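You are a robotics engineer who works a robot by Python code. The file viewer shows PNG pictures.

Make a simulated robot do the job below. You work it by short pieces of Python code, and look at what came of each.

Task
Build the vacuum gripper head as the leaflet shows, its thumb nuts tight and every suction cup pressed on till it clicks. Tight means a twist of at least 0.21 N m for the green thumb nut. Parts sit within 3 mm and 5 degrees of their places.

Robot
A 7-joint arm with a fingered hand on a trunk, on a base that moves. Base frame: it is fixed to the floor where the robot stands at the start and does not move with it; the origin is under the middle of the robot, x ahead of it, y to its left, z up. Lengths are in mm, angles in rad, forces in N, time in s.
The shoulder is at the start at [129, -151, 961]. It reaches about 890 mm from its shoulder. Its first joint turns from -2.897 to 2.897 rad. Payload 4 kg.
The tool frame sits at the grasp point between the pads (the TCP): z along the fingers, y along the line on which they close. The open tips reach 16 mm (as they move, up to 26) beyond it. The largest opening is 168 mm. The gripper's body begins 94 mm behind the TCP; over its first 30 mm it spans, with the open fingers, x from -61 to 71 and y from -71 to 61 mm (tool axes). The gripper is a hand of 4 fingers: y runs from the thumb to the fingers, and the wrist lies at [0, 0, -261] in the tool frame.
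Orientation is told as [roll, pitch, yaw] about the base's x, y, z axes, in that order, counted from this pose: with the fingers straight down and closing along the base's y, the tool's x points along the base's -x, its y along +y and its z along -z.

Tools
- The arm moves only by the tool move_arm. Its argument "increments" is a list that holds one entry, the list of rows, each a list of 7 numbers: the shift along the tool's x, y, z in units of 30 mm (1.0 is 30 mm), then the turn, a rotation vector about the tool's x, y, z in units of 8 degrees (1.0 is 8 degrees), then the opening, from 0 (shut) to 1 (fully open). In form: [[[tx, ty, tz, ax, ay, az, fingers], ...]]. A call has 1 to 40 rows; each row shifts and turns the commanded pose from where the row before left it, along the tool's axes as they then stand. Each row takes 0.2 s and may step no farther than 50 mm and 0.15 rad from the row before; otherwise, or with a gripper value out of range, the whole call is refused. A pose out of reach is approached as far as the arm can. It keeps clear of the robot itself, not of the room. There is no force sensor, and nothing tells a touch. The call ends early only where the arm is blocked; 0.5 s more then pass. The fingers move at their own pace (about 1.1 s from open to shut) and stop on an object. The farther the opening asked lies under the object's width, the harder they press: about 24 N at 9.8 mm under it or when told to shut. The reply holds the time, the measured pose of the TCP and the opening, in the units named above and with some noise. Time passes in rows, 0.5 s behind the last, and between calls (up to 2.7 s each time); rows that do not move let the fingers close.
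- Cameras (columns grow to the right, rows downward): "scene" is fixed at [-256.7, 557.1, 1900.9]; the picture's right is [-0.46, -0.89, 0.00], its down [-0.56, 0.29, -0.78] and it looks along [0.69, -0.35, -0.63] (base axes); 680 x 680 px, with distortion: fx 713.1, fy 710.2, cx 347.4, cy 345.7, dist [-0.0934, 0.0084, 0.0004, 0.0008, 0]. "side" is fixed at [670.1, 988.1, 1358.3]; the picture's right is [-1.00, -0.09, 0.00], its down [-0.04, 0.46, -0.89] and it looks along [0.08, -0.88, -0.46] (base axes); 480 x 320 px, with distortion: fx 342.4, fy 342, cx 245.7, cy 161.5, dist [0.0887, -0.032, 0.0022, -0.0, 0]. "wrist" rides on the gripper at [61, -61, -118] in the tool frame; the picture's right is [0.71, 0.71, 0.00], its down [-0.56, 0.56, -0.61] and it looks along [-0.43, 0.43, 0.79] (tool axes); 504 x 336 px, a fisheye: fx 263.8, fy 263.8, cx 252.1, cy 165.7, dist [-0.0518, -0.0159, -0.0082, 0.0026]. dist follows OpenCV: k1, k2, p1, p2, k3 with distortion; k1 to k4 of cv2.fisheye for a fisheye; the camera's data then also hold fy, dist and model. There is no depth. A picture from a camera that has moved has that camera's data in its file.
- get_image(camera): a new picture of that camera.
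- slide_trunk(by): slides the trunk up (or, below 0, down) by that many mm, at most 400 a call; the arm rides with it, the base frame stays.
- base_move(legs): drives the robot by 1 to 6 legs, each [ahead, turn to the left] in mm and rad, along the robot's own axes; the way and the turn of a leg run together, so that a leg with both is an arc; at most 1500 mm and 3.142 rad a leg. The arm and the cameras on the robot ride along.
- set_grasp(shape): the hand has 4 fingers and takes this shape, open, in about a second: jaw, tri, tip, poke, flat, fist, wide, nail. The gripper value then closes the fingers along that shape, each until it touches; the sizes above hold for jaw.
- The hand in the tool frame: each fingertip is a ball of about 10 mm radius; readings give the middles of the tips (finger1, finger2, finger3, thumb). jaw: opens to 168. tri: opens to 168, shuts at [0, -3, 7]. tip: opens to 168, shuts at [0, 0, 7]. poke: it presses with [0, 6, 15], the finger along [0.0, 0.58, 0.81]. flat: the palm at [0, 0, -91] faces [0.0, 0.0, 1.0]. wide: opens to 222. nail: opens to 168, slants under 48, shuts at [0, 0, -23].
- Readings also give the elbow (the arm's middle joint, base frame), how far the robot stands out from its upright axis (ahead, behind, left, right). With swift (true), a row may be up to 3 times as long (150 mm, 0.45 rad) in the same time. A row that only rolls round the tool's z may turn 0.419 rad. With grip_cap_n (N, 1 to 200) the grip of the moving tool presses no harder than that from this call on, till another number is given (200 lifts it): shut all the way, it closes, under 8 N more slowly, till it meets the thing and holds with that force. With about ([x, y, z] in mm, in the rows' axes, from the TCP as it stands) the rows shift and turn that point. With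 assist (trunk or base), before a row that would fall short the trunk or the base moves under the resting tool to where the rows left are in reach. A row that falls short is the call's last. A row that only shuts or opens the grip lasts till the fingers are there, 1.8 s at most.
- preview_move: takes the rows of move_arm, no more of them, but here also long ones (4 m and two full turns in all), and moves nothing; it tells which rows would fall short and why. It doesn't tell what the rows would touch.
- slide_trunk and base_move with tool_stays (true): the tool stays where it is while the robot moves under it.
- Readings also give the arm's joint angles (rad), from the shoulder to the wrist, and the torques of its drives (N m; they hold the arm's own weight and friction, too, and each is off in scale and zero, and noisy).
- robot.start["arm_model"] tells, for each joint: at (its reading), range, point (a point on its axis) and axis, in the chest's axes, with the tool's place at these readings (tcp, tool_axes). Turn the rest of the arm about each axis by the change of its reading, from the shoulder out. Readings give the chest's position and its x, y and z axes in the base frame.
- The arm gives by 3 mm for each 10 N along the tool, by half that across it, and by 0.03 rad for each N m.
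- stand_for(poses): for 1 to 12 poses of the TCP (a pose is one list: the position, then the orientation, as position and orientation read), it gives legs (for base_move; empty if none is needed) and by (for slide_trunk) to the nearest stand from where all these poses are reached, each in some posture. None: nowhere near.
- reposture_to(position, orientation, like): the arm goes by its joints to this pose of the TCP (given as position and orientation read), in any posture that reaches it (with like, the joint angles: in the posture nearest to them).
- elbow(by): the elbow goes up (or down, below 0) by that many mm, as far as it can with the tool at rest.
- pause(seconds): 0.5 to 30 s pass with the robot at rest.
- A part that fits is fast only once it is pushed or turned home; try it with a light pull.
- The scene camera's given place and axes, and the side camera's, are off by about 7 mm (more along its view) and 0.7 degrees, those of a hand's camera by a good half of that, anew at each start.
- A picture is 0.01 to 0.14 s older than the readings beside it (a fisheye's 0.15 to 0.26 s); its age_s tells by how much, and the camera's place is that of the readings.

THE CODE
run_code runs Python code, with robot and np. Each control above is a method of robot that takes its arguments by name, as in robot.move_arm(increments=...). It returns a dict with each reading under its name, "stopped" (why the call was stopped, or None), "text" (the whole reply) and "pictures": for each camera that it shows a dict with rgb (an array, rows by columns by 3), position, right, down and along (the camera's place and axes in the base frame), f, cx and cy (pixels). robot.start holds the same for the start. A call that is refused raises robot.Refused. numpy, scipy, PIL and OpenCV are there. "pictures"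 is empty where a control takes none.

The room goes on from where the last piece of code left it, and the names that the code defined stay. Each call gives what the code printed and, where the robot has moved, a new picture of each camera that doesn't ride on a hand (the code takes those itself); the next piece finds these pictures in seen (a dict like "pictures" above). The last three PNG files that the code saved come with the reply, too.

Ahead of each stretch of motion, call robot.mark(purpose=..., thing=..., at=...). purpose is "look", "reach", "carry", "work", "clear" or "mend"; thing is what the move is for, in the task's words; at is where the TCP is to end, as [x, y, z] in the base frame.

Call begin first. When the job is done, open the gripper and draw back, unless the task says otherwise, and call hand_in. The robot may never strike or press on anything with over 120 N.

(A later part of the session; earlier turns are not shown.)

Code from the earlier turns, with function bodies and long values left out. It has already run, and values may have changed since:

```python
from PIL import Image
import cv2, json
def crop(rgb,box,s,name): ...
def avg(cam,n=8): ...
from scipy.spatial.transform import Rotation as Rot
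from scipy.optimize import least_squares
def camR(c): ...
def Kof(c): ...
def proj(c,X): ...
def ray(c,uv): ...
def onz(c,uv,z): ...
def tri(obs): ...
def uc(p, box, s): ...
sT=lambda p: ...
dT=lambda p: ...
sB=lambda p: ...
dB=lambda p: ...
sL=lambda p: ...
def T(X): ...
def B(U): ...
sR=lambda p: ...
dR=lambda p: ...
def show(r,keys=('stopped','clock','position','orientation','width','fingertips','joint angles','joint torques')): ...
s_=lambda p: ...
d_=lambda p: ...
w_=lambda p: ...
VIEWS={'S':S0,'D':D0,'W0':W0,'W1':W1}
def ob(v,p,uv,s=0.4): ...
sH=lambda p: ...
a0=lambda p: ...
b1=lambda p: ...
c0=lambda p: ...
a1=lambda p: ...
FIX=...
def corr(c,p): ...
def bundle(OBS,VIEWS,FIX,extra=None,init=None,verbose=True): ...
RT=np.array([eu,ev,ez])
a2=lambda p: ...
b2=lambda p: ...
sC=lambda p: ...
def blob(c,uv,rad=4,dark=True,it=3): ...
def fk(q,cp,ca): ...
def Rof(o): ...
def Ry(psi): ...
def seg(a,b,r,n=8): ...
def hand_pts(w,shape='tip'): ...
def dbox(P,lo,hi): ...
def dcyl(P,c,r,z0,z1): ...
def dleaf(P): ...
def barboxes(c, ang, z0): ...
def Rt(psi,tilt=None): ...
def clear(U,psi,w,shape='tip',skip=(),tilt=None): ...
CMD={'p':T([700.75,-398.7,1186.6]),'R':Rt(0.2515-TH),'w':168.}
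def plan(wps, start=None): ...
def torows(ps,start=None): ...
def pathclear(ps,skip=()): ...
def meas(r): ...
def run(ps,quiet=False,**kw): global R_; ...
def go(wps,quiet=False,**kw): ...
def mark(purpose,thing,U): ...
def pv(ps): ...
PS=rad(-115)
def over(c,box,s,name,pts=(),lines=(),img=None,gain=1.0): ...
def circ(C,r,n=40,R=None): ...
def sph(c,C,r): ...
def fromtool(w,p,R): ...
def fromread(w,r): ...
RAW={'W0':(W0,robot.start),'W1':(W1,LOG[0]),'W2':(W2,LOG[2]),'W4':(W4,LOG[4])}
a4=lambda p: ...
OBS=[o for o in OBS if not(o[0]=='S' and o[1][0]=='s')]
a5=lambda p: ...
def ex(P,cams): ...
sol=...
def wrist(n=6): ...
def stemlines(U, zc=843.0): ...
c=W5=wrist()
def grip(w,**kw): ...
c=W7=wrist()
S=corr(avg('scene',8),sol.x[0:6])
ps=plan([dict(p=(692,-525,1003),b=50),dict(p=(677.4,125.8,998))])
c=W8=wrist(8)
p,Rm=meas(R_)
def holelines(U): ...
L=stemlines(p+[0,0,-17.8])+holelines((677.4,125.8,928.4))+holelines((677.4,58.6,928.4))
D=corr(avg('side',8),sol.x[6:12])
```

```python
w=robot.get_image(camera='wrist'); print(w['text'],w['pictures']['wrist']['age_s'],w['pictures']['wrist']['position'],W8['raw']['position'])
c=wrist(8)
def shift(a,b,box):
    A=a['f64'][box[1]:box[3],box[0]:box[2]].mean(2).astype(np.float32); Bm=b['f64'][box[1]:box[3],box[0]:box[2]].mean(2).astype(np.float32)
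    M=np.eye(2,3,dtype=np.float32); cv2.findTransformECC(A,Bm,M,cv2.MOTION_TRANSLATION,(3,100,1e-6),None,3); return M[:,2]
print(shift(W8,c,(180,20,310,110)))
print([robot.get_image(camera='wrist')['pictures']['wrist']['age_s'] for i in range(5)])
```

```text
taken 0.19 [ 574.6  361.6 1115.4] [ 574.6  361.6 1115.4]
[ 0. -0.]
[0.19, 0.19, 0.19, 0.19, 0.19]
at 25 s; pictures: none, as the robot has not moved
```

```python
from scipy.ndimage import map_coordinates, gaussian_filter
def gray(c,ch=None):
    f=c['f64']; g=f.mean(2) if ch is None else f@np.array(ch,float)
    return g
def edgesearch(g,P,N,rng,pol):
    # P points, N normals; pol +1: brighter along N; 0 either
    s=np.arange(-rng-1,rng+1.01,0.25); Tn=np.c_[-N[:,1],N[:,0]]
    prof=0
    for o in(-0.7,0,0.7):
        Q=P[:,None,:]+N[:,None,:]*s[None,:,None]+Tn[:,None,:]*o
        prof=prof+map_coordinates(g,[Q[...,1],Q[...,0]],order=3,mode='nearest',prefilter=False)/3
    d=(prof[:,4:]-prof[:,:-4]); ss=s[2:-2]
    d=np.abs(d) if np.ndim(pol)==0 and pol==0 else d*np.reshape(pol,(-1,1))
    k=np.clip(np.argmax(d[:,1:-1],axis=1)+1,1,d.shape[1]-2); i=np.arange(len(P)); a,b,cc=d[i,k-1],d[i,k],d[i,k+1]
    off=ss[k]+0.25*np.clip(0.5*(a-cc)/np.minimum(a-2*b+cc,-1e-9),-1,1)
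    ok=(k>1)&(k<d.shape[1]-2)
    return off,b*ok
def fitcircle(c,C,r,pol=1,rng=3,arc=None,mask=None,ch=None,thr=4,freer=True,z0=None):
    g=gray(c,ch); C=np.array(C,float); t=np.linspace(0,2*np.pi,72,endpoint=False); D=np.c_[np.cos(t),np.sin(t),0*t]
    for it,rg in enumerate((rng,max(1.5,rng/2),1.5)):
        P=proj(c,C+D*r); P2=proj(c,C+D*r+np.c_[-D[:,1],D[:,0],0*t]*0.1); Tn=P2-P; Tn/=np.linalg.norm(Tn,axis=1)[:,None]; N=np.c_[Tn[:,1],-Tn[:,0]]
        c0=proj(c,C)[0]; N*=np.sign(((P-c0)*N).sum(1))[:,None]
        off,st=edgesearch(g,P,N,rg,pol); ok=st>thr
        if arc is not None:
            a=np.degrees(np.arctan2(N[:,1],N[:,0]))%360; ok&=np.any([((a-lo)%360)<=((hi-lo)%360) for lo,hi in arc],axis=0)
        if mask is not None: ok&=~mask[np.clip(np.round(P[:,1]).astype(int),0,mask.shape[0]-1),np.clip(np.round(P[:,0]).astype(int),0,mask.shape[1]-1)]
        if ok.sum()<8: return None
        Q=P+N*off[:,None]
        f=lambda x:((proj(c,C+[x[0],x[1],0]+D*(r+(x[2] if freer else 0)))-Q)*N).sum(1)[ok]
        s=least_squares(f,[0,0,0],loss='cauchy',f_scale=0.25); C=C+[s.x[0],s.x[1],0]; r=r+(s.x[2] if freer else 0)
    return dict(C=C,r=r,uv=proj(c,C)[0],n=int(ok.sum()),rms=float(np.sqrt(np.median(s.fun**2))),Q=Q[ok])
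c=W8; a8=lambda p:uc(p,(170,40),7)
fits={}
for k,uv in dict(h1=a8((578,436)),h2=a8((397,895)),h3=a8((273,1211)),h4=w_((591,735)),h5=w_((566,801))).items():
    f=fitcircle(c,onz(c,uv,928.4)[0],10.5,rng=2); fits[k]=f; print(k,T(f['C']),f['r'],f['n'],f['rms'])
f=fitcircle(c,onz(c,a8((580,423)),925)[0],4.8,rng=2); print('inner',T(f['C']),f['r'],f['n'],f['rms'])
print('corners',T(onz(c,[a8((916,187)),w_((568,91))],928.4)),'stud top',T(onz(c,a8((127,402)),951)),'stud base',T(onz(c,a8((175,318)),928.4)))
over(c,(170,15,320,165),9,'a.png',lines=[circ(f['C'],f['r'])]+[circ(x['C'],x['r']) for x in fits.values()])
```

```text
h1 [675.97 127.82 928.4 ] 10.465237573679444 71 0.07403535038020422
h2 [675.65  61.57 928.4 ] 10.361458319814917 51 0.141711892312151
h3 [675.45  -4.77 928.4 ] 10.133945544894402 72 0.14866550522799282
h4 [674.96 -70.65 928.4 ] 9.895304409934706 72 0.09778476655771276
h5 [ 674.73 -135.97  928.4 ] 9.859178974132893 72 0.11162484670862695
inner [675.82 128.17 925.  ] 5.164263240356708 72 0.0883642835519117
corners [[698.13 167.82 928.4 ]
 [614.87 167.75 928.4 ]] stud top [[630.35 127.43 951.  ]] stud base [[630.47 127.56 928.4 ]]
at 25 s; pictures: a.png
```

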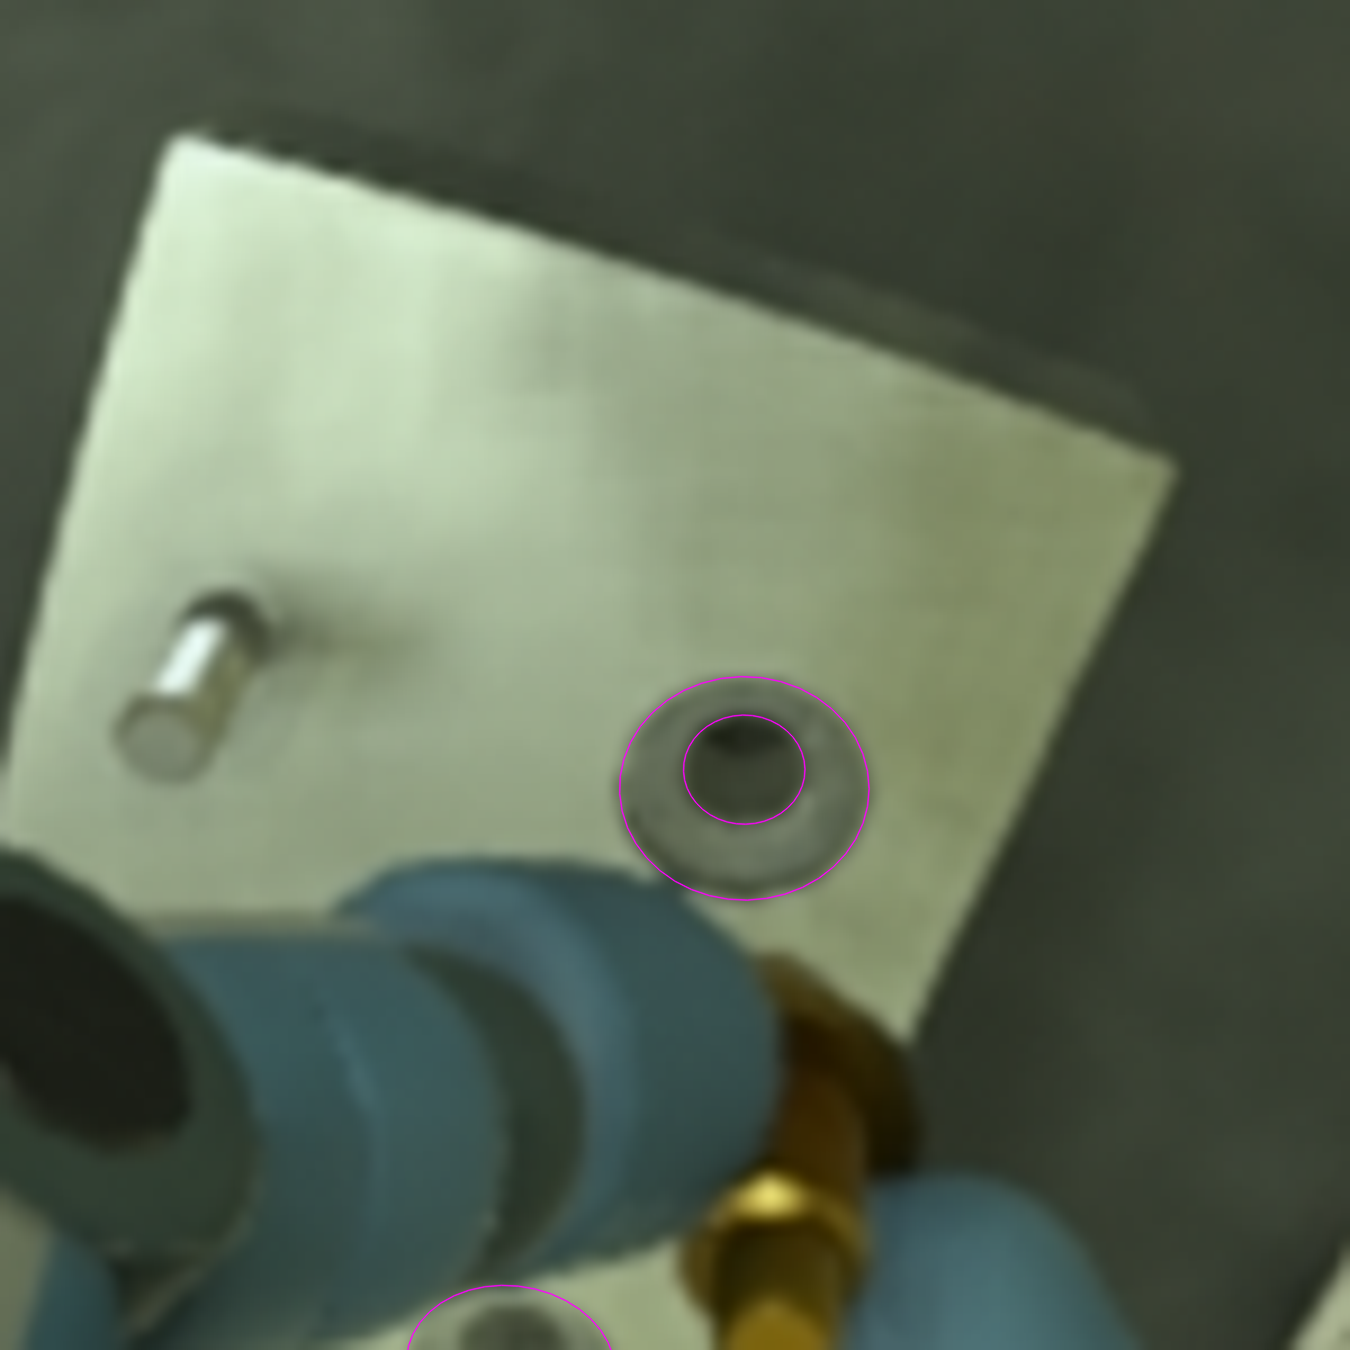

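```python
for k,f in fits.items(): ob('W8',k,f['uv'],.15 if k!='h2' else .25)
ob('W8','bc1',a8((918,186)),.4); ob('W8','bc2',w_((567,89)),.5); ob('W8','icon5x',(0,0),1); OBS.pop()
ob('W8','stud1t',a8((127,402)),.3); ob('S','stud1t',sH((251,674)),.6); ob('D','stud1t',dB((869,608)),.6)
for k,p in dict(sN2=(590,884),sN1=(517,1265),sF2=(1207,953),trayc2=(265,1218),trayc1=(1125,1298)).items(): ob('W5',k,a8(p),.35 if k[0]=='s' else .6)
for k,p in dict(sN3=(660,128),sN1=(528,938),sF3=(1210,235),sF2=(1085,653),sF1=(962,980),trayc2=(305,949),trayc1=(1055,1027),Be2=(456,1180)).items(): ob('W7',k,a8(p),.35 if k[0]!='t' else .6)
RAW.update(W5=(W5['raw'],W5['read']),W7=(W7['raw'],W7['read']),W8=(W8['raw'],W8['read']))
for k,(w,x) in RAW.items(): VIEWS[k]=fromread(w,x)
cams,PT,sol=bundle(OBS,VIEWS,FIX,ex)
XW=sol.x[12:18].copy()
c0_=corr(fromtool(W8['raw'],np.zeros(3),np.eye(3)),XW); HEp=c0_['position']; HER=camR(c0_); print(HEp)
def toolof(c):
    R=camR(c).T@HER; return c['position']-R@HEp,R
for k,cm in (('W4',(693.7,-533.6,900)),('W5',(693.5,-532.7,859)),('W7',(693.5,-532.7,905)),('W8',(677.4,125.8,998))):
    p,R=toolof(cams[k]); x=RAW[k][1]
    pf,Rf=fk(x['joint angles'],x['chest position'],x['chest axes'])
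    print(k,'vis-cmd',T(p)-cm,'read-cmd',T(x['position'])-cm,'fk-cmd',T(pf)-cm,'rot',Rot.from_matrix(RT@R@Rt(PS).T).as_rotvec()*1000,Rot.from_matrix(RT@Rof(x['orientation'])@Rt(PS).T).as_rotvec()*1000)
for k,v in PT.items():
    if k[0] in 'hs' or 'tray' in k or 'bc' in k: print(k,T(v))
```

```text
S [-3.62  3.37 -3.15] [ 0.55 -0.33  0.48]
D [-0.91  1.69  3.42] [ 0.23  0.17 -0.18]
W [-0.59 -0.23  3.47] [0.49 0.03 0.27]
S rms 0.19 []
D rms 0.19 []
W0 rms 0.17 []
W1 rms 0.3 []
W2 rms 0.22 []
W4 rms 0.19 []
W5 rms 0.25 []
W7 rms 0.25 []
W8 rms 0.05 []
[  59.2   -60.04 -115.12]
W4 vis-cmd [ 0.18 -0.14 -1.17] read-cmd [0.23 0.16 0.  ] fk-cmd [-0.31 -0.38  1.49] rot [-1.91  0.7   2.59] [-3.14  0.36  3.43]
W5 vis-cmd [ 0.21  0.5  -1.09] read-cmd [ 0.79 -0.11 -0.8 ] fk-cmd [-0.52 -0.4   1.42] rot [-3.8  -1.19  3.86] [-3.98 -1.46  3.43]
W7 vis-cmd [ 0.52  0.47 -1.07] read-cmd [ 0.68  0.23 -1.3 ] fk-cmd [ 0.63 -0.62  1.81] rot [-2.97 -2.62  3.98] [-2.17 -2.3   4.43]
W8 vis-cmd [ 0.66  1.11 -0.77] read-cmd [-0.22  1.72 -1.9 ] fk-cmd [-0.32 -0.38  0.78] rot [-3.39  1.07  1.41] [-1.39  1.75 -0.57]
bc1 [699.32 167.35 928.46]
bc2 [614.8  167.25 928.4 ]
bc3 [ 698.44 -384.09  928.46]
bc4 [ 615.26 -383.22  926.79]
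h1 [677.06 126.75 928.48]
h2 [677.04  59.7  928.56]
h3 [677.08  -7.45 928.55]
h4 [676.91 -74.65 928.48]
h5 [ 676.96 -141.5   928.44]
h6 [ 677.05 -208.74  928.46]
h7 [ 677.03 -275.83  928.45]
h8 [ 676.86 -342.77  928.51]
sF1 [ 751.68 -565.33  865.62]
sF2 [ 743.11 -522.14  865.58]
sF3 [ 733.54 -478.08  865.58]
sN1 [ 703.7  -576.64  865.6 ]
sN2 [ 694.04 -532.57  865.64]
sN3 [ 684.56 -488.72  865.61]
stud1t [630.75 125.42 949.5 ]
trayc1 [ 783.3  -587.74  840.3 ]
trayc2 [ 684.64 -608.78  840.25]
trayc3 [ 645.11 -422.18  840.25]
at 25 s; pictures: none, as the robot has not moved
```

```python
XS=sol.x[0:6].copy(); XD=sol.x[6:12].copy()
def intool(w):
    return corr(fromtool(w,np.zeros(3),np.eye(3)),XW)
ct=intool(W8['raw'])
for zt_ in(-8,-7,-6):
    f=fitcircle(ct,onz(ct,a8((604,878)),zt_)[0],3.2,pol=-1,rng=1.5,ch=(1,0,-1),arc=[(20,160)],freer=False)
    f2=fitcircle(ct,[f['C'][0],f['C'][1],zt_+22.6],10,pol=1,rng=1.5,arc=[(300,20)],freer=False,thr=2)
    print(zt_,onz(ct,a8((604,878)),zt_)[0],f['C'],f['n'],f2 and (f2['C'],f2['n']))
c5=intool(W5['raw']); print('before',onz(c5,a8((590,884)),-7.7)[0],fitcircle(c5,onz(c5,a8((590,884)),-7.7)[0],3.2,pol=-1,rng=1.5,ch=(1,0,-1),arc=[(20,160)],freer=False,thr=2)['C'])
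p8,R8=toolof(cams['W8'])
D=corr(avg('side',12),XD); S=corr(avg('scene',12),XS)
def stemL(p,R,o,ztop=-7.):
    return [(circ(p+R@np.array([o[0],o[1],ztop+z]),rr),col) for z,rr,col in((0,3,(255,255,255)),(8.6,5.75,(0,255,255)),(22.6,10,(255,0,255)),(25.8,10,(255,0,255)),(38,4,(255,0,0)))]
L=stemL(p8,R8,(0.4,1.2))+[(circ(PT['h1'],10.6),(0,255,0))]
over(D,(280,155,320,195),25,'a.png',lines=L,gain=1.3)
over(S,(235,400,275,450),20,'b.png',lines=L,gain=1.3)
over(cams['W8'],(220,100,290,180),12,'c.png',lines=L,gain=2)
```

```text
-8 [ 0.95  0.84 -8.  ] [ 1.47  0.34 -8.  ] 30 (array([ 1.81, -1.24, 14.6 ]), 14)
-7 [ 0.41  1.41 -7.  ] [ 0.91  0.94 -7.  ] 30 (array([ 1.45, -0.78, 15.6 ]), 14)
-6 [-0.13  1.98 -6.  ] [ 0.36  1.53 -6.  ] 30 (array([ 1.08, -0.31, 16.6 ]), 14)
before [-0.34  0.69 -7.7 ] [ 0.2   0.32 -7.7 ]
at 25 s; pictures: a.png, b.png, c.png
```

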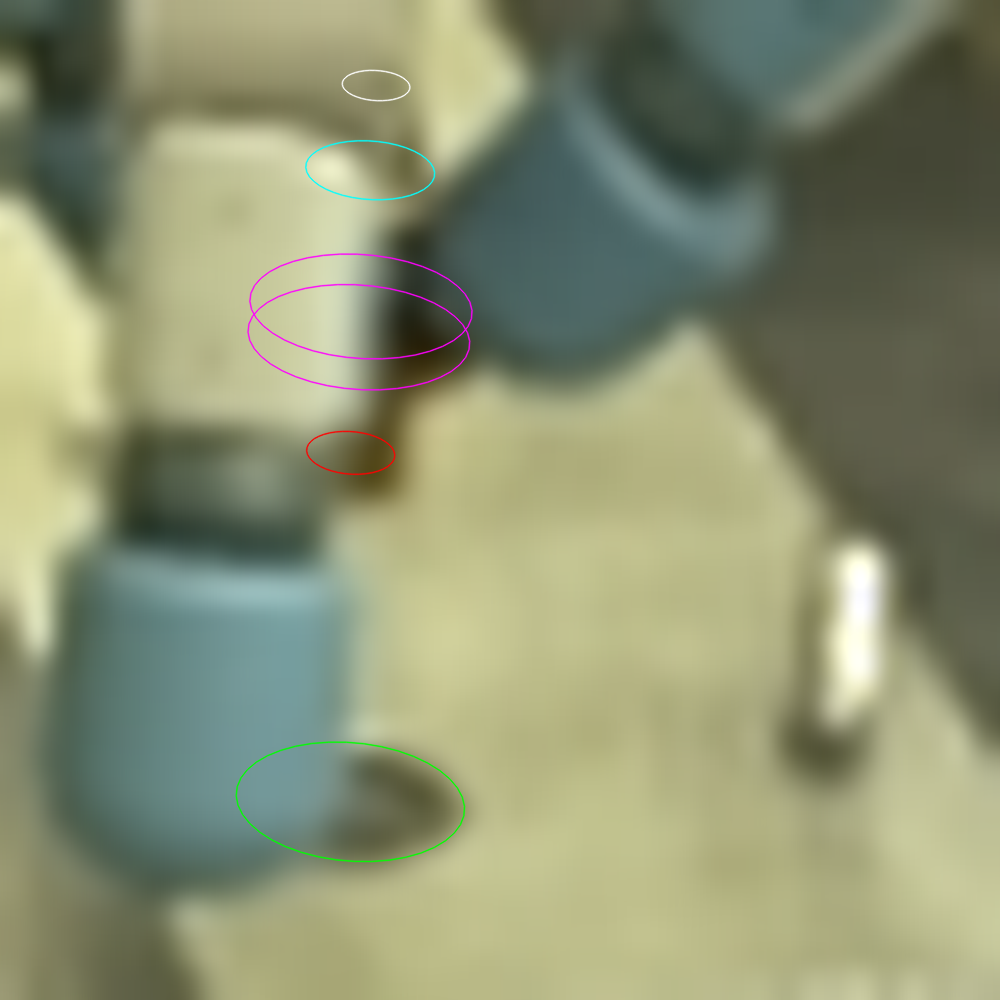

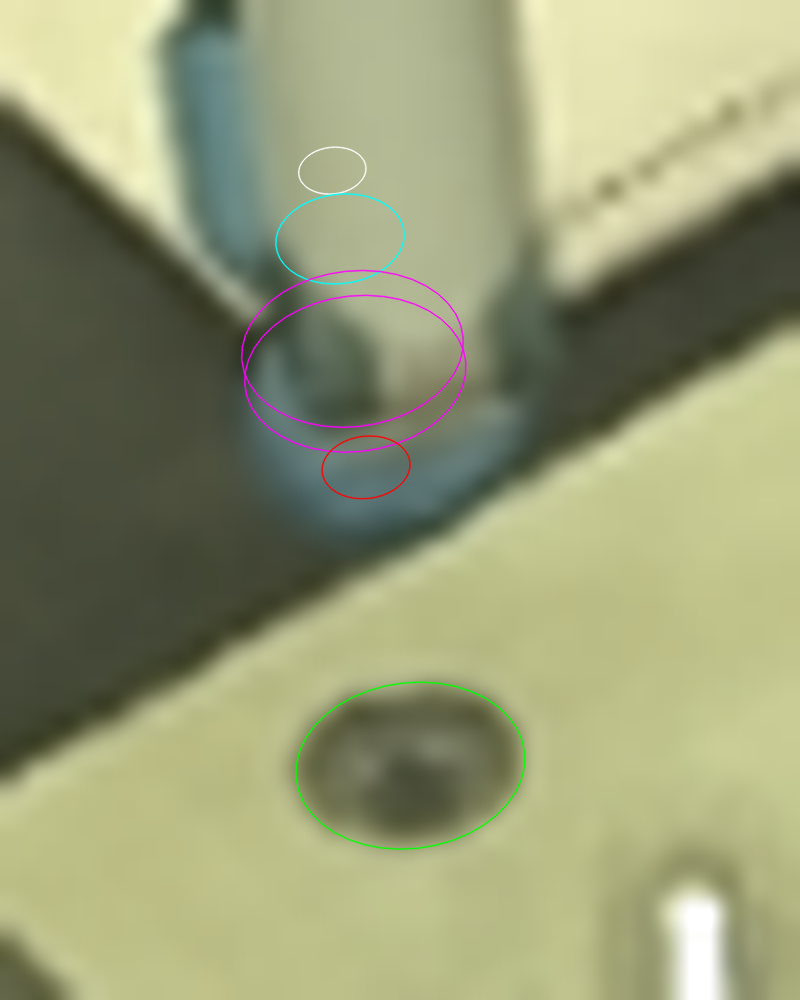

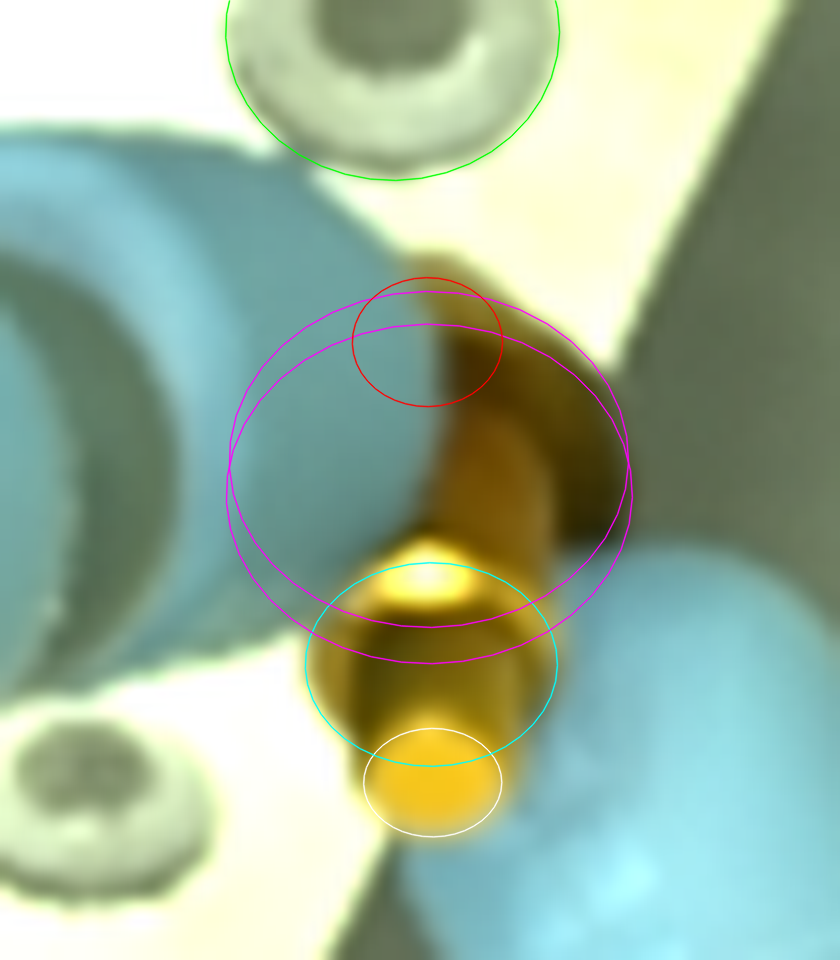

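```python
def go(wps,quiet=False,rest=1,**kw):
    ps=plan(wps); ps+=[dict(ps[-1]) for i in range(rest)]
    return run(ps,quiet,**kw)
def fromcmd(w,off=(0.4,0.4,-1.1)):
    return corr(fromtool(w,B(CMD['p']+off),RT.T@Rot.from_rotvec([-.003,0,.003]).as_matrix()@CMD['R']),XW)
def wrist(n=6):
    w=avg('wrist',n); c=fromcmd(w); c['raw']=w; c['read']=R_; c['cmd']=dict(CMD); return c
HV=126.75-67.08*np.arange(8); HU=677.0; ZB=928.5; SU=630.7
def handmask(c,grow=3):
    w=max(R_['width'],6); tips=R_['fingertips']; m=np.zeros((336,504),np.uint8); ct=intool(c['raw'])
    pts=[]
    for t in tips:
        t=np.array(t); d=t*[1,1,0]; d=d/np.linalg.norm(d); rr=np.hypot(t[0],t[1]); k=d*(45+0.36*max(rr-5,0))+[0,0,-36 if rr<100 else -48]
        pts+=seg(d*43+[0,0,-91],k,14,8)+seg(k,t,13.5,8)
    for x,y,z,rr in pts:
        cv2.fillPoly(m,[np.round(proj(ct,sph(ct,np.array([x,y,z]),rr))).astype(np.int32)],1)
    m[272:,:]=1
    yy,xx=np.mgrid[:336,:504]; m[np.hypot(xx-252,yy-166)>255]=1
    return cv2.dilate(m,np.ones((2*grow+1,2*grow+1),np.uint8))>0
def line(a,b,n): return np.array(a,float)+(np.array(b,float)-np.array(a,float))*np.linspace(0,1,n)[:,None]
def model_line(a,b,nrm,n,pol=-1):
    P=line(a,b,n); return np.c_[P,np.tile(nrm,(n,1)),np.full(n,pol)]
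def model_circ(C,r,n=36,pol=1):
    t=np.linspace(0,2*np.pi,n,endpoint=False); D=np.c_[np.cos(t),np.sin(t),0*t]; return np.c_[np.array(C,float)+D*r,D,np.full(n,pol)]
BEAM=dict(u0=614.8,u1=699.2,v0=-383.6,v1=167.3)
def beam_model(holes):
    b=BEAM; M=[model_line((b['u0'],b['v0']+3,ZB),(b['u0'],b['v1']-3,ZB),(-1,0,0),130),model_line((b['u1'],b['v0']+3,ZB),(b['u1'],b['v1']-3,ZB),(1,0,0),130),
      model_line((b['u0']+3,b['v1'],ZB),(b['u1']-3,b['v1'],ZB),(0,1,0),25),model_line((b['u0']+3,b['v0'],ZB),(b['u1']-3,b['v0'],ZB),(0,-1,0),25)]
    return np.vstack(M+[model_circ((HU,HV[i],ZB),10.55) for i in holes])
def track(c,M,mask,ch=None,rngs=(4,2,1.5),thr=8,sig=(1.5,1.5,1.0,.003,.003,.003),maxd=330,verbose=True):
    # M: table-frame points, in-plane normals, polarity; fits the hand's pose
    g=gray(c,ch); X=B(M[:,:3]); Nw=B(M[:,3:6]); p0,R0_=toolof(c); x=np.zeros(6)
    def cam(x):
        q=corr(fromtool(c,p0+B(x[:3]),Rot.from_rotvec(B(x[3:])).as_matrix()@R0_),XW); return q
    for rg in rngs:
        cc=cam(x); P=proj(cc,X); Tn=proj(cc,X+np.cross(Nw,[0,0,1.])*.1)-P; Tn/=np.linalg.norm(Tn,axis=1)[:,None]; N=np.c_[Tn[:,1],-Tn[:,0]]
        N*=np.sign(((proj(cc,X+Nw*.1)-P)*N).sum(1))[:,None]
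        ok=(P[:,0]>5)&(P[:,0]<498)&(P[:,1]>5)&(P[:,1]<330)&(np.linalg.norm(X-cc['position'],axis=1)<maxd)&((X-cc['position'])@cc['along']>20)
        ok[ok]&=~mask[np.round(P[ok,1]).astype(int),np.round(P[ok,0]).astype(int)]
        off,st=edgesearch(g,P[ok],N[ok],rg,M[ok,6]); good=st>thr; idx=np.where(ok)[0][good]; Q=P[idx]+N[idx]*off[good,None]
        def f(x):
            e=((proj(cam(x),X[idx])-Q)*N[idx]).sum(1)/0.25; e=np.sign(e)*np.sqrt(np.log1p(e*e))*0.5
            return np.r_[e,x/np.array(sig)]
        s=least_squares(f,x,x_scale=sig); x=s.x
    cc=cam(x); e=((proj(cc,X[idx])-Q)*N[idx]).sum(1)
    p,R=toolof(cc); cc['U']=T(p); cc['RT']=RT@R; cc['Q']=Q; cc['idx']=idx; cc['e']=e
    sd=np.sqrt(np.diag(np.linalg.inv(s.jac.T@s.jac)))
    if verbose: print('track n',len(idx),'med',np.median(np.abs(e)).round(2),'vis-cmd',cc['U']-c['cmd']['p'],'rot',Rot.from_matrix(cc['RT']@c['cmd']['R'].T).as_rotvec()*1000,'sd',sd[:3])
    return cc
def showtrack(cc,name,lines=(),box=(0,0,504,336),s=3,mask=None,gain=1):
    over(cc,box,s,name,lines=lines,gain=gain); im=np.array(Image.open(name))
    for q,e in zip(cc['Q'],cc['e']): cv2.circle(im,tuple(np.round((q-box[:2]+.5)*s-.5).astype(int).tolist()),2,(0,255,0) if abs(e)<.4 else (255,0,0),-1)
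    Image.fromarray(im).save(name)
c=fromcmd(W8['raw']); c.update(raw=W8['raw'],cmd=dict(CMD))
m=handmask(c); cv2.circle(m.view(np.uint8),(256,142),22,1,-1)
cc=track(c,beam_model(range(8)),m); showtrack(cc,'a.png')
mark('carry','brass stem',(675.9,125.4,964))
go([dict(p=(675.9,125.4,985),v=20,b=8),dict(p=(675.9,125.4,964),v=12)])
c=W9=wrist(8); m=handmask(c); cv2.circle(m.view(np.uint8),(256,142),22,1,-1)
cc=track(c,beam_model(range(1,8)),m); showtrack(cc,'b.png',lines=[(circ(PT['h1'],10.6),(0,255,0))])
print('pin',cc['U']+cc['RT']@[0.7,0.6,34.5]-[HU,HV[0],ZB])
D=corr(avg('side',12),XD); over(D,(280,155,320,195),25,'c.png',lines=stemL(*toolof(cc),(0.7,.6))+[(circ(PT['h1'],10.6),(0,255,0))],gain=1.3)
```

```text
track n 166 med 0.11 vis-cmd [ 0.49  1.07 -0.8 ] rot [-2.23 -0.11  1.42] sd [0.22 0.11 0.26]
t=25.7 rows=4 cmd=[675.9 125.4 964. ] err=[ 1.2   0.59 -0.2 ] rot=[0.42 0.91 1.43] w=5.8 tips=[[98.8, -0.3, 4.6], [-0.3, 12.5, 7.0], [-97.9, 0.3, 5.1], [0.4, -13.2, 7.3]] q=[-0.651, -0.372, 0.55, 1.428, 0.0, 1.164, 1.457] tq=[-0.17, -0.11, -15.2, -6.74, -0.13, -0.09, 0.01] trunk=5.0
track n 158 med 0.15 vis-cmd [0.8  1.6  0.93] rot [-0.69  0.17  2.07] sd [0.15 0.09 0.23]
pin [0.53 0.61 1.93]
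at 26 s; pictures: scene, side, a.png, b.png, c.png
```

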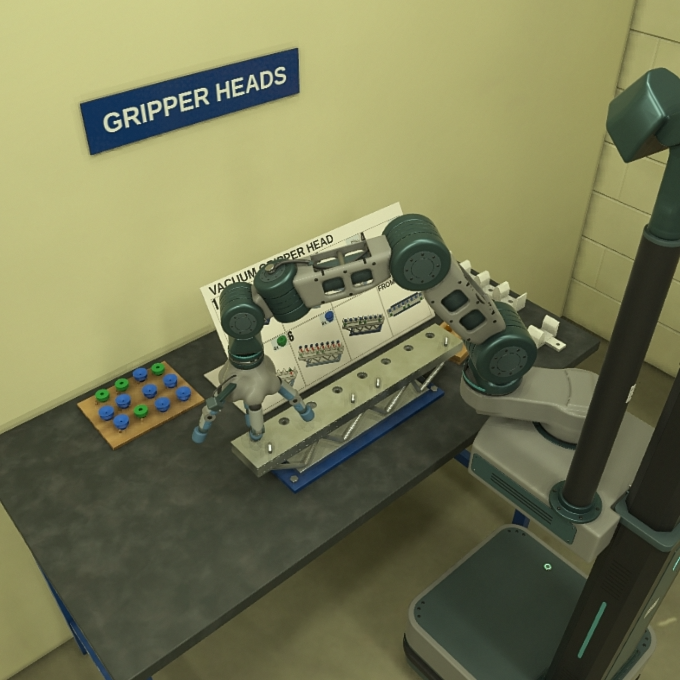

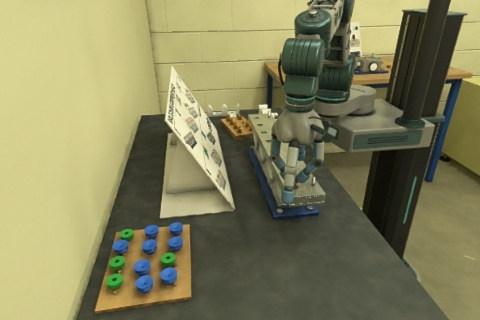

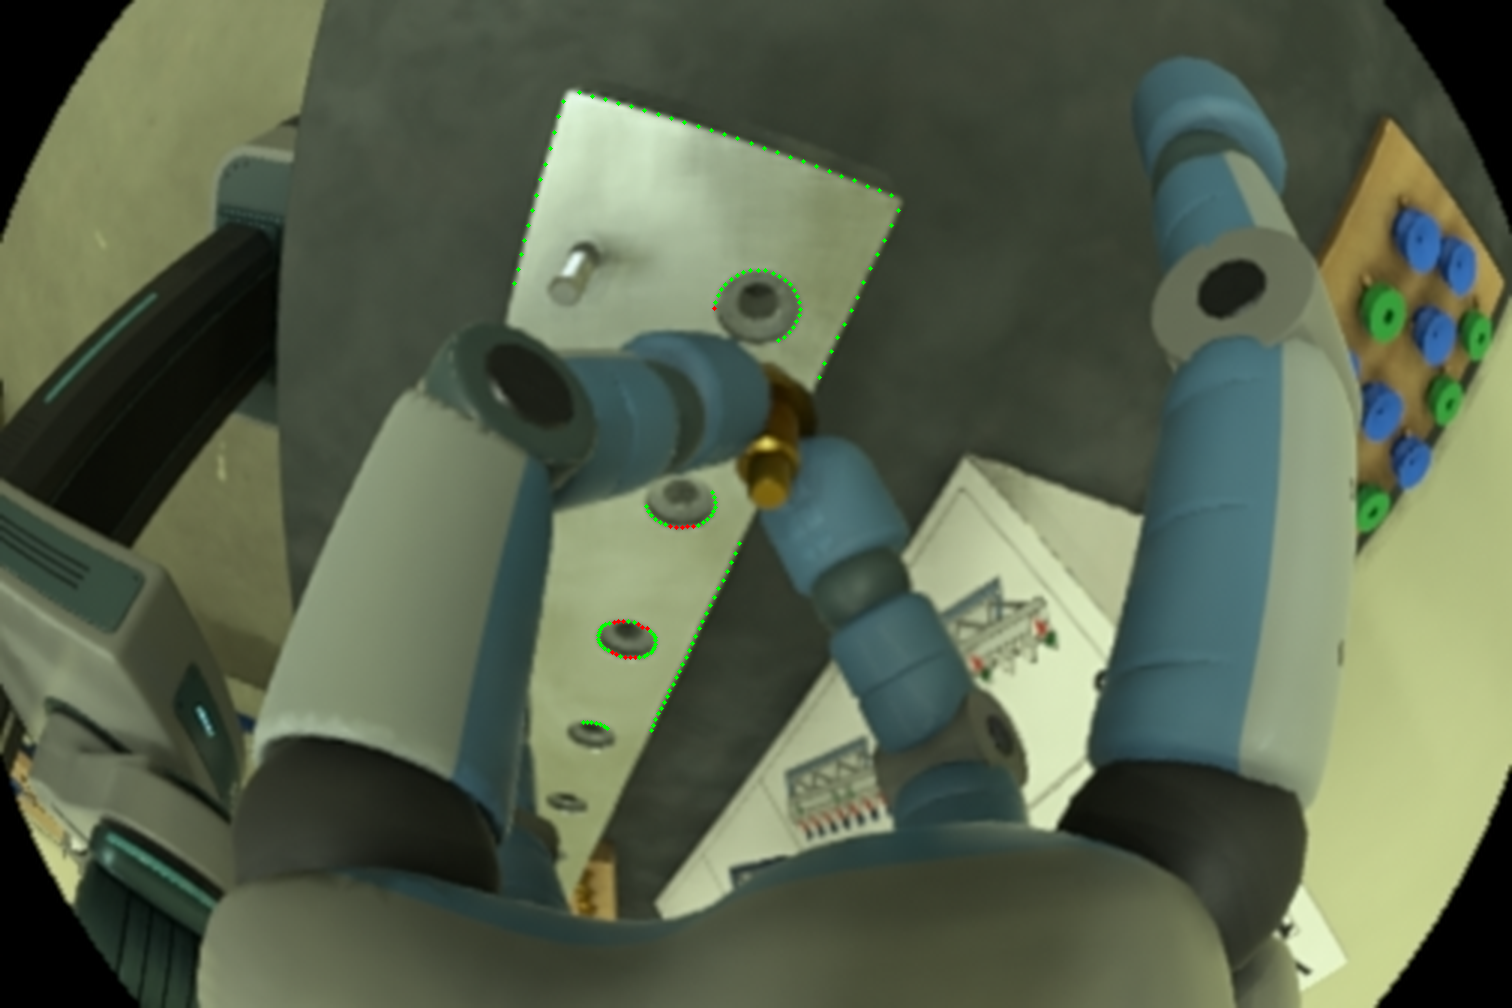

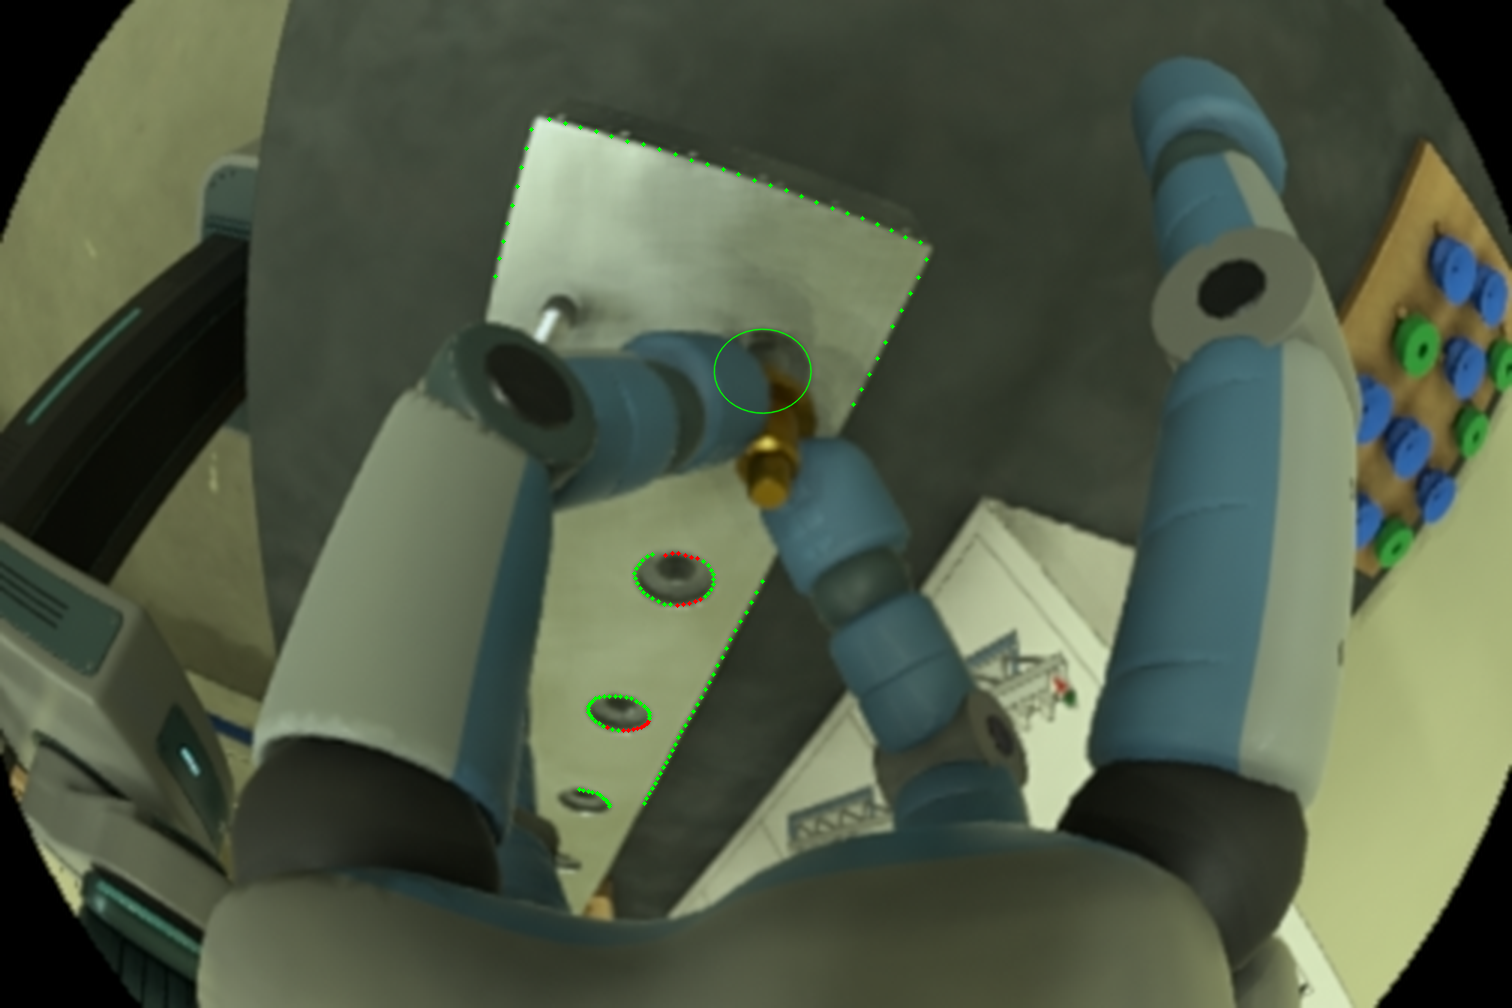

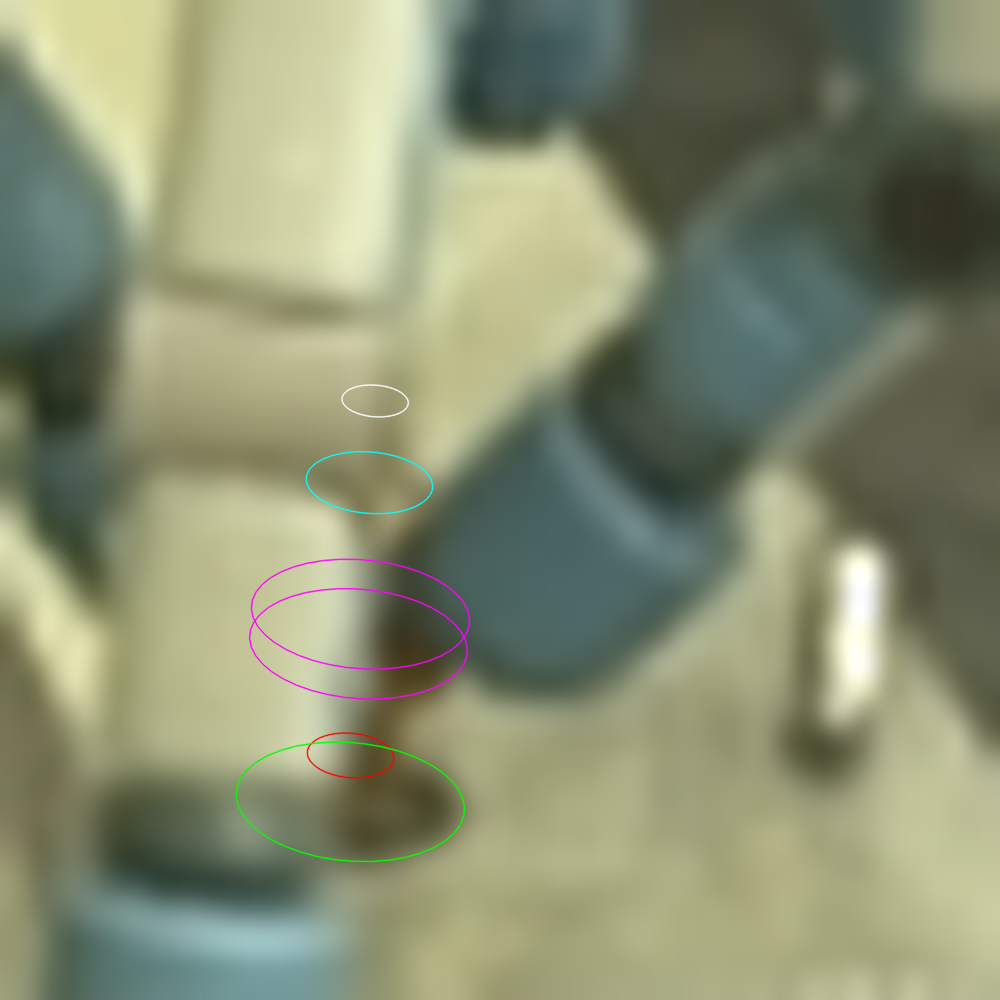

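```python
mark('carry','brass stem',(675.6,124.9,947))
go([dict(p=(675.6,124.9,961),v=4),dict(p=(675.6,124.9,952),v=4)])
c=W10=wrist(6); m=handmask(c); cv2.circle(m.view(np.uint8),(256,142),22,1,-1)
cc=track(c,beam_model(range(1,8)),m)
over(cc,(220,100,290,180),12,'a.png',lines=stemL(*toolof(cc),(0.7,.9))+[(circ(PT['h1'],10.6),(0,255,0))],gain=1.6)
print('stem moved in hand',shift(W9,W10,(245,146,268,170)))
```

```text
t=26.6 rows=4 cmd=[675.6 124.9 952. ] err=[-0.91  0.99  0.4 ] rot=[0.42 0.91 1.43] w=5.8 tips=[[98.8, -0.3, 4.6], [-0.3, 12.5, 7.0], [-97.9, 0.3, 5.1], [0.4, -13.2, 7.3]] q=[-0.649, -0.377, 0.56, 1.454, 0.0, 1.131, 1.459] tq=[0.2, -0.28, -15.21, -6.6, -0.08, -0.08, 0.03] trunk=5.0
track n 140 med 0.16 vis-cmd [0.08 1.71 1.69] rot [-2.44 -0.01  1.79] sd [0.13 0.09 0.25]
stem moved in hand [-0.01  0.12]
at 27 s; pictures: scene, side, a.png
```

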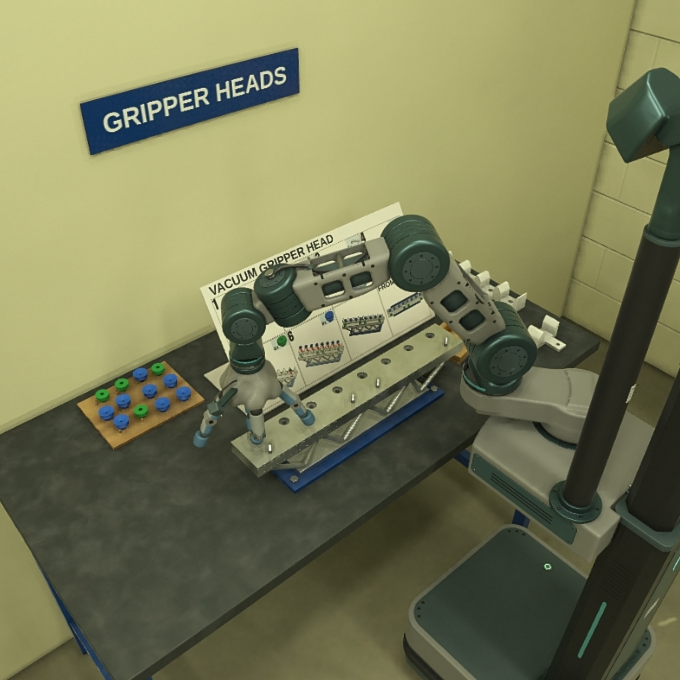

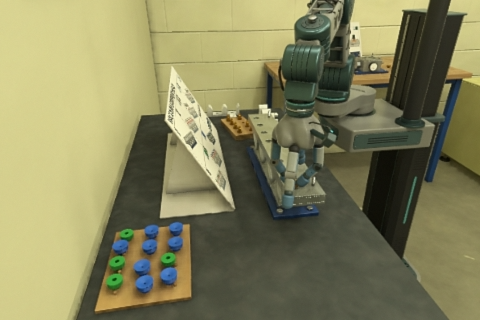

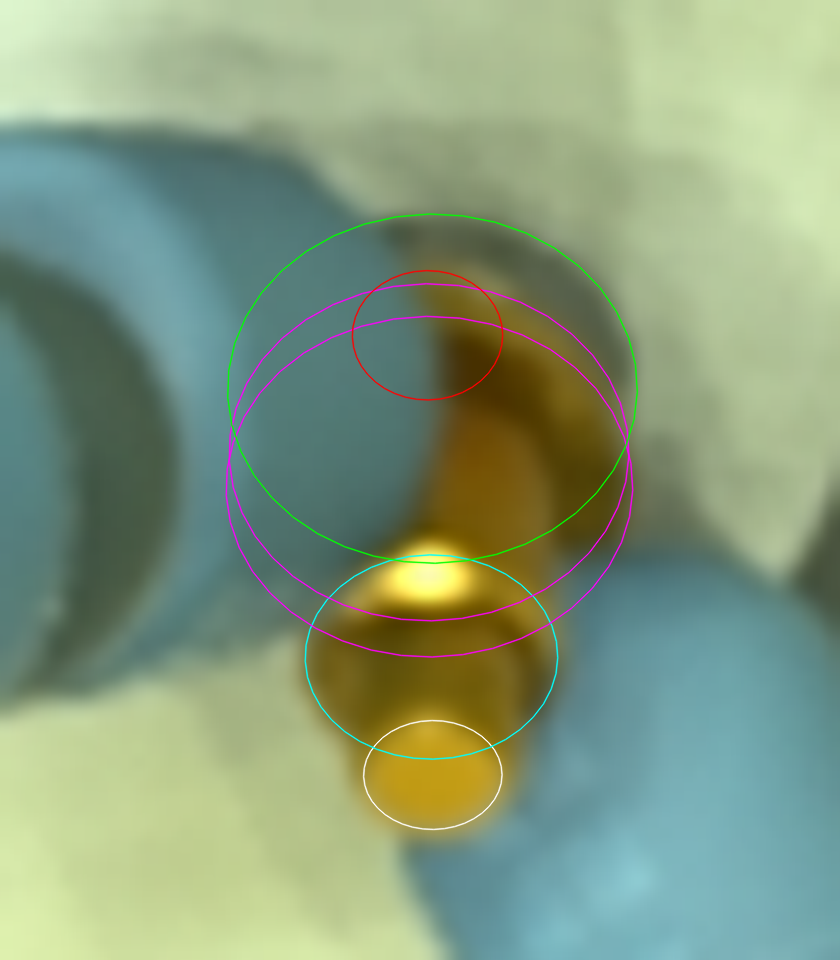

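```python
go([dict(p=(675.7,124.9,945.5),v=4)],rest=0)
mark('clear','brass stem',(675.7,124.9,985))
grip(26)
go([dict(p=(675.7,124.9,985),v=25,w=30)])
c=W11=wrist(8); m=handmask(c); cv2.circle(m.view(np.uint8),(256,115),22,1,-1)
cc=track(c,beam_model(range(1,8)),m)
over(cc,(220,70,290,150),12,'a.png',lines=stemlines((HU,HV[0],ZB)),gain=1.3)
over(cc,(220,70,290,150),12,'b.png',gain=1.3)
```

```text
t=27.3 rows=2 cmd=[675.7 124.9 945.5] err=[ 0.1  -0.33  2.9 ] rot=[-0.84 -1.81  2.43] w=6.1 tips=[[98.8, -0.3, 4.6], [-0.3, 12.5, 7.0], [-97.9, 0.3, 5.1], [0.4, -13.2, 7.3]] q=[-0.648, -0.377, 0.567, 1.461, 0.002, 1.115, 1.457] tq=[-0.56, -0.25, -12.9, -5.5, -0.07, -0.13, -0.07] trunk=5.0
t=28.7 rows=1 cmd=[675.7 124.9 945.5] err=[ 0.08 -0.01  0.7 ] rot=[-1.81  0.84  2.43] w=30.3 tips=[[120.3, 0.0, -10.2], [-0.3, 17.4, 3.4], [-120.4, 0.0, -10.3], [0.0, -20.2, 3.5]] q=[-0.648, -0.377, 0.569, 1.461, 0.0, 1.112, 1.459] tq=[-0.32, 0.05, -14.49, -6.66, 0.05, -0.08, -0.03] trunk=5.0
t=29.7 rows=3 cmd=[675.7 124.9 985. ] err=[0.95 0.17 0.2 ] rot=[0.   0.   2.43] w=29.7 tips=[[123.9, 0.3, -11.9], [-0.5, 24.9, 6.9], [-123.7, 0.2, -11.5], [0.1, -24.6, 7.0]] q=[-0.658, -0.361, 0.52, 1.398, 0.0, 1.223, 1.454] tq=[-0.69, 0.25, -14.3, -7.2, 0.04, 0.08, -0.01] trunk=5.0
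track n 170 med 0.14 vis-cmd [0.53 1.19 0.46] rot [ 1.53 -0.13  2.7 ] sd [0.2  0.1  0.26]
at 30 s; pictures: scene, side, a.png, b.png
```

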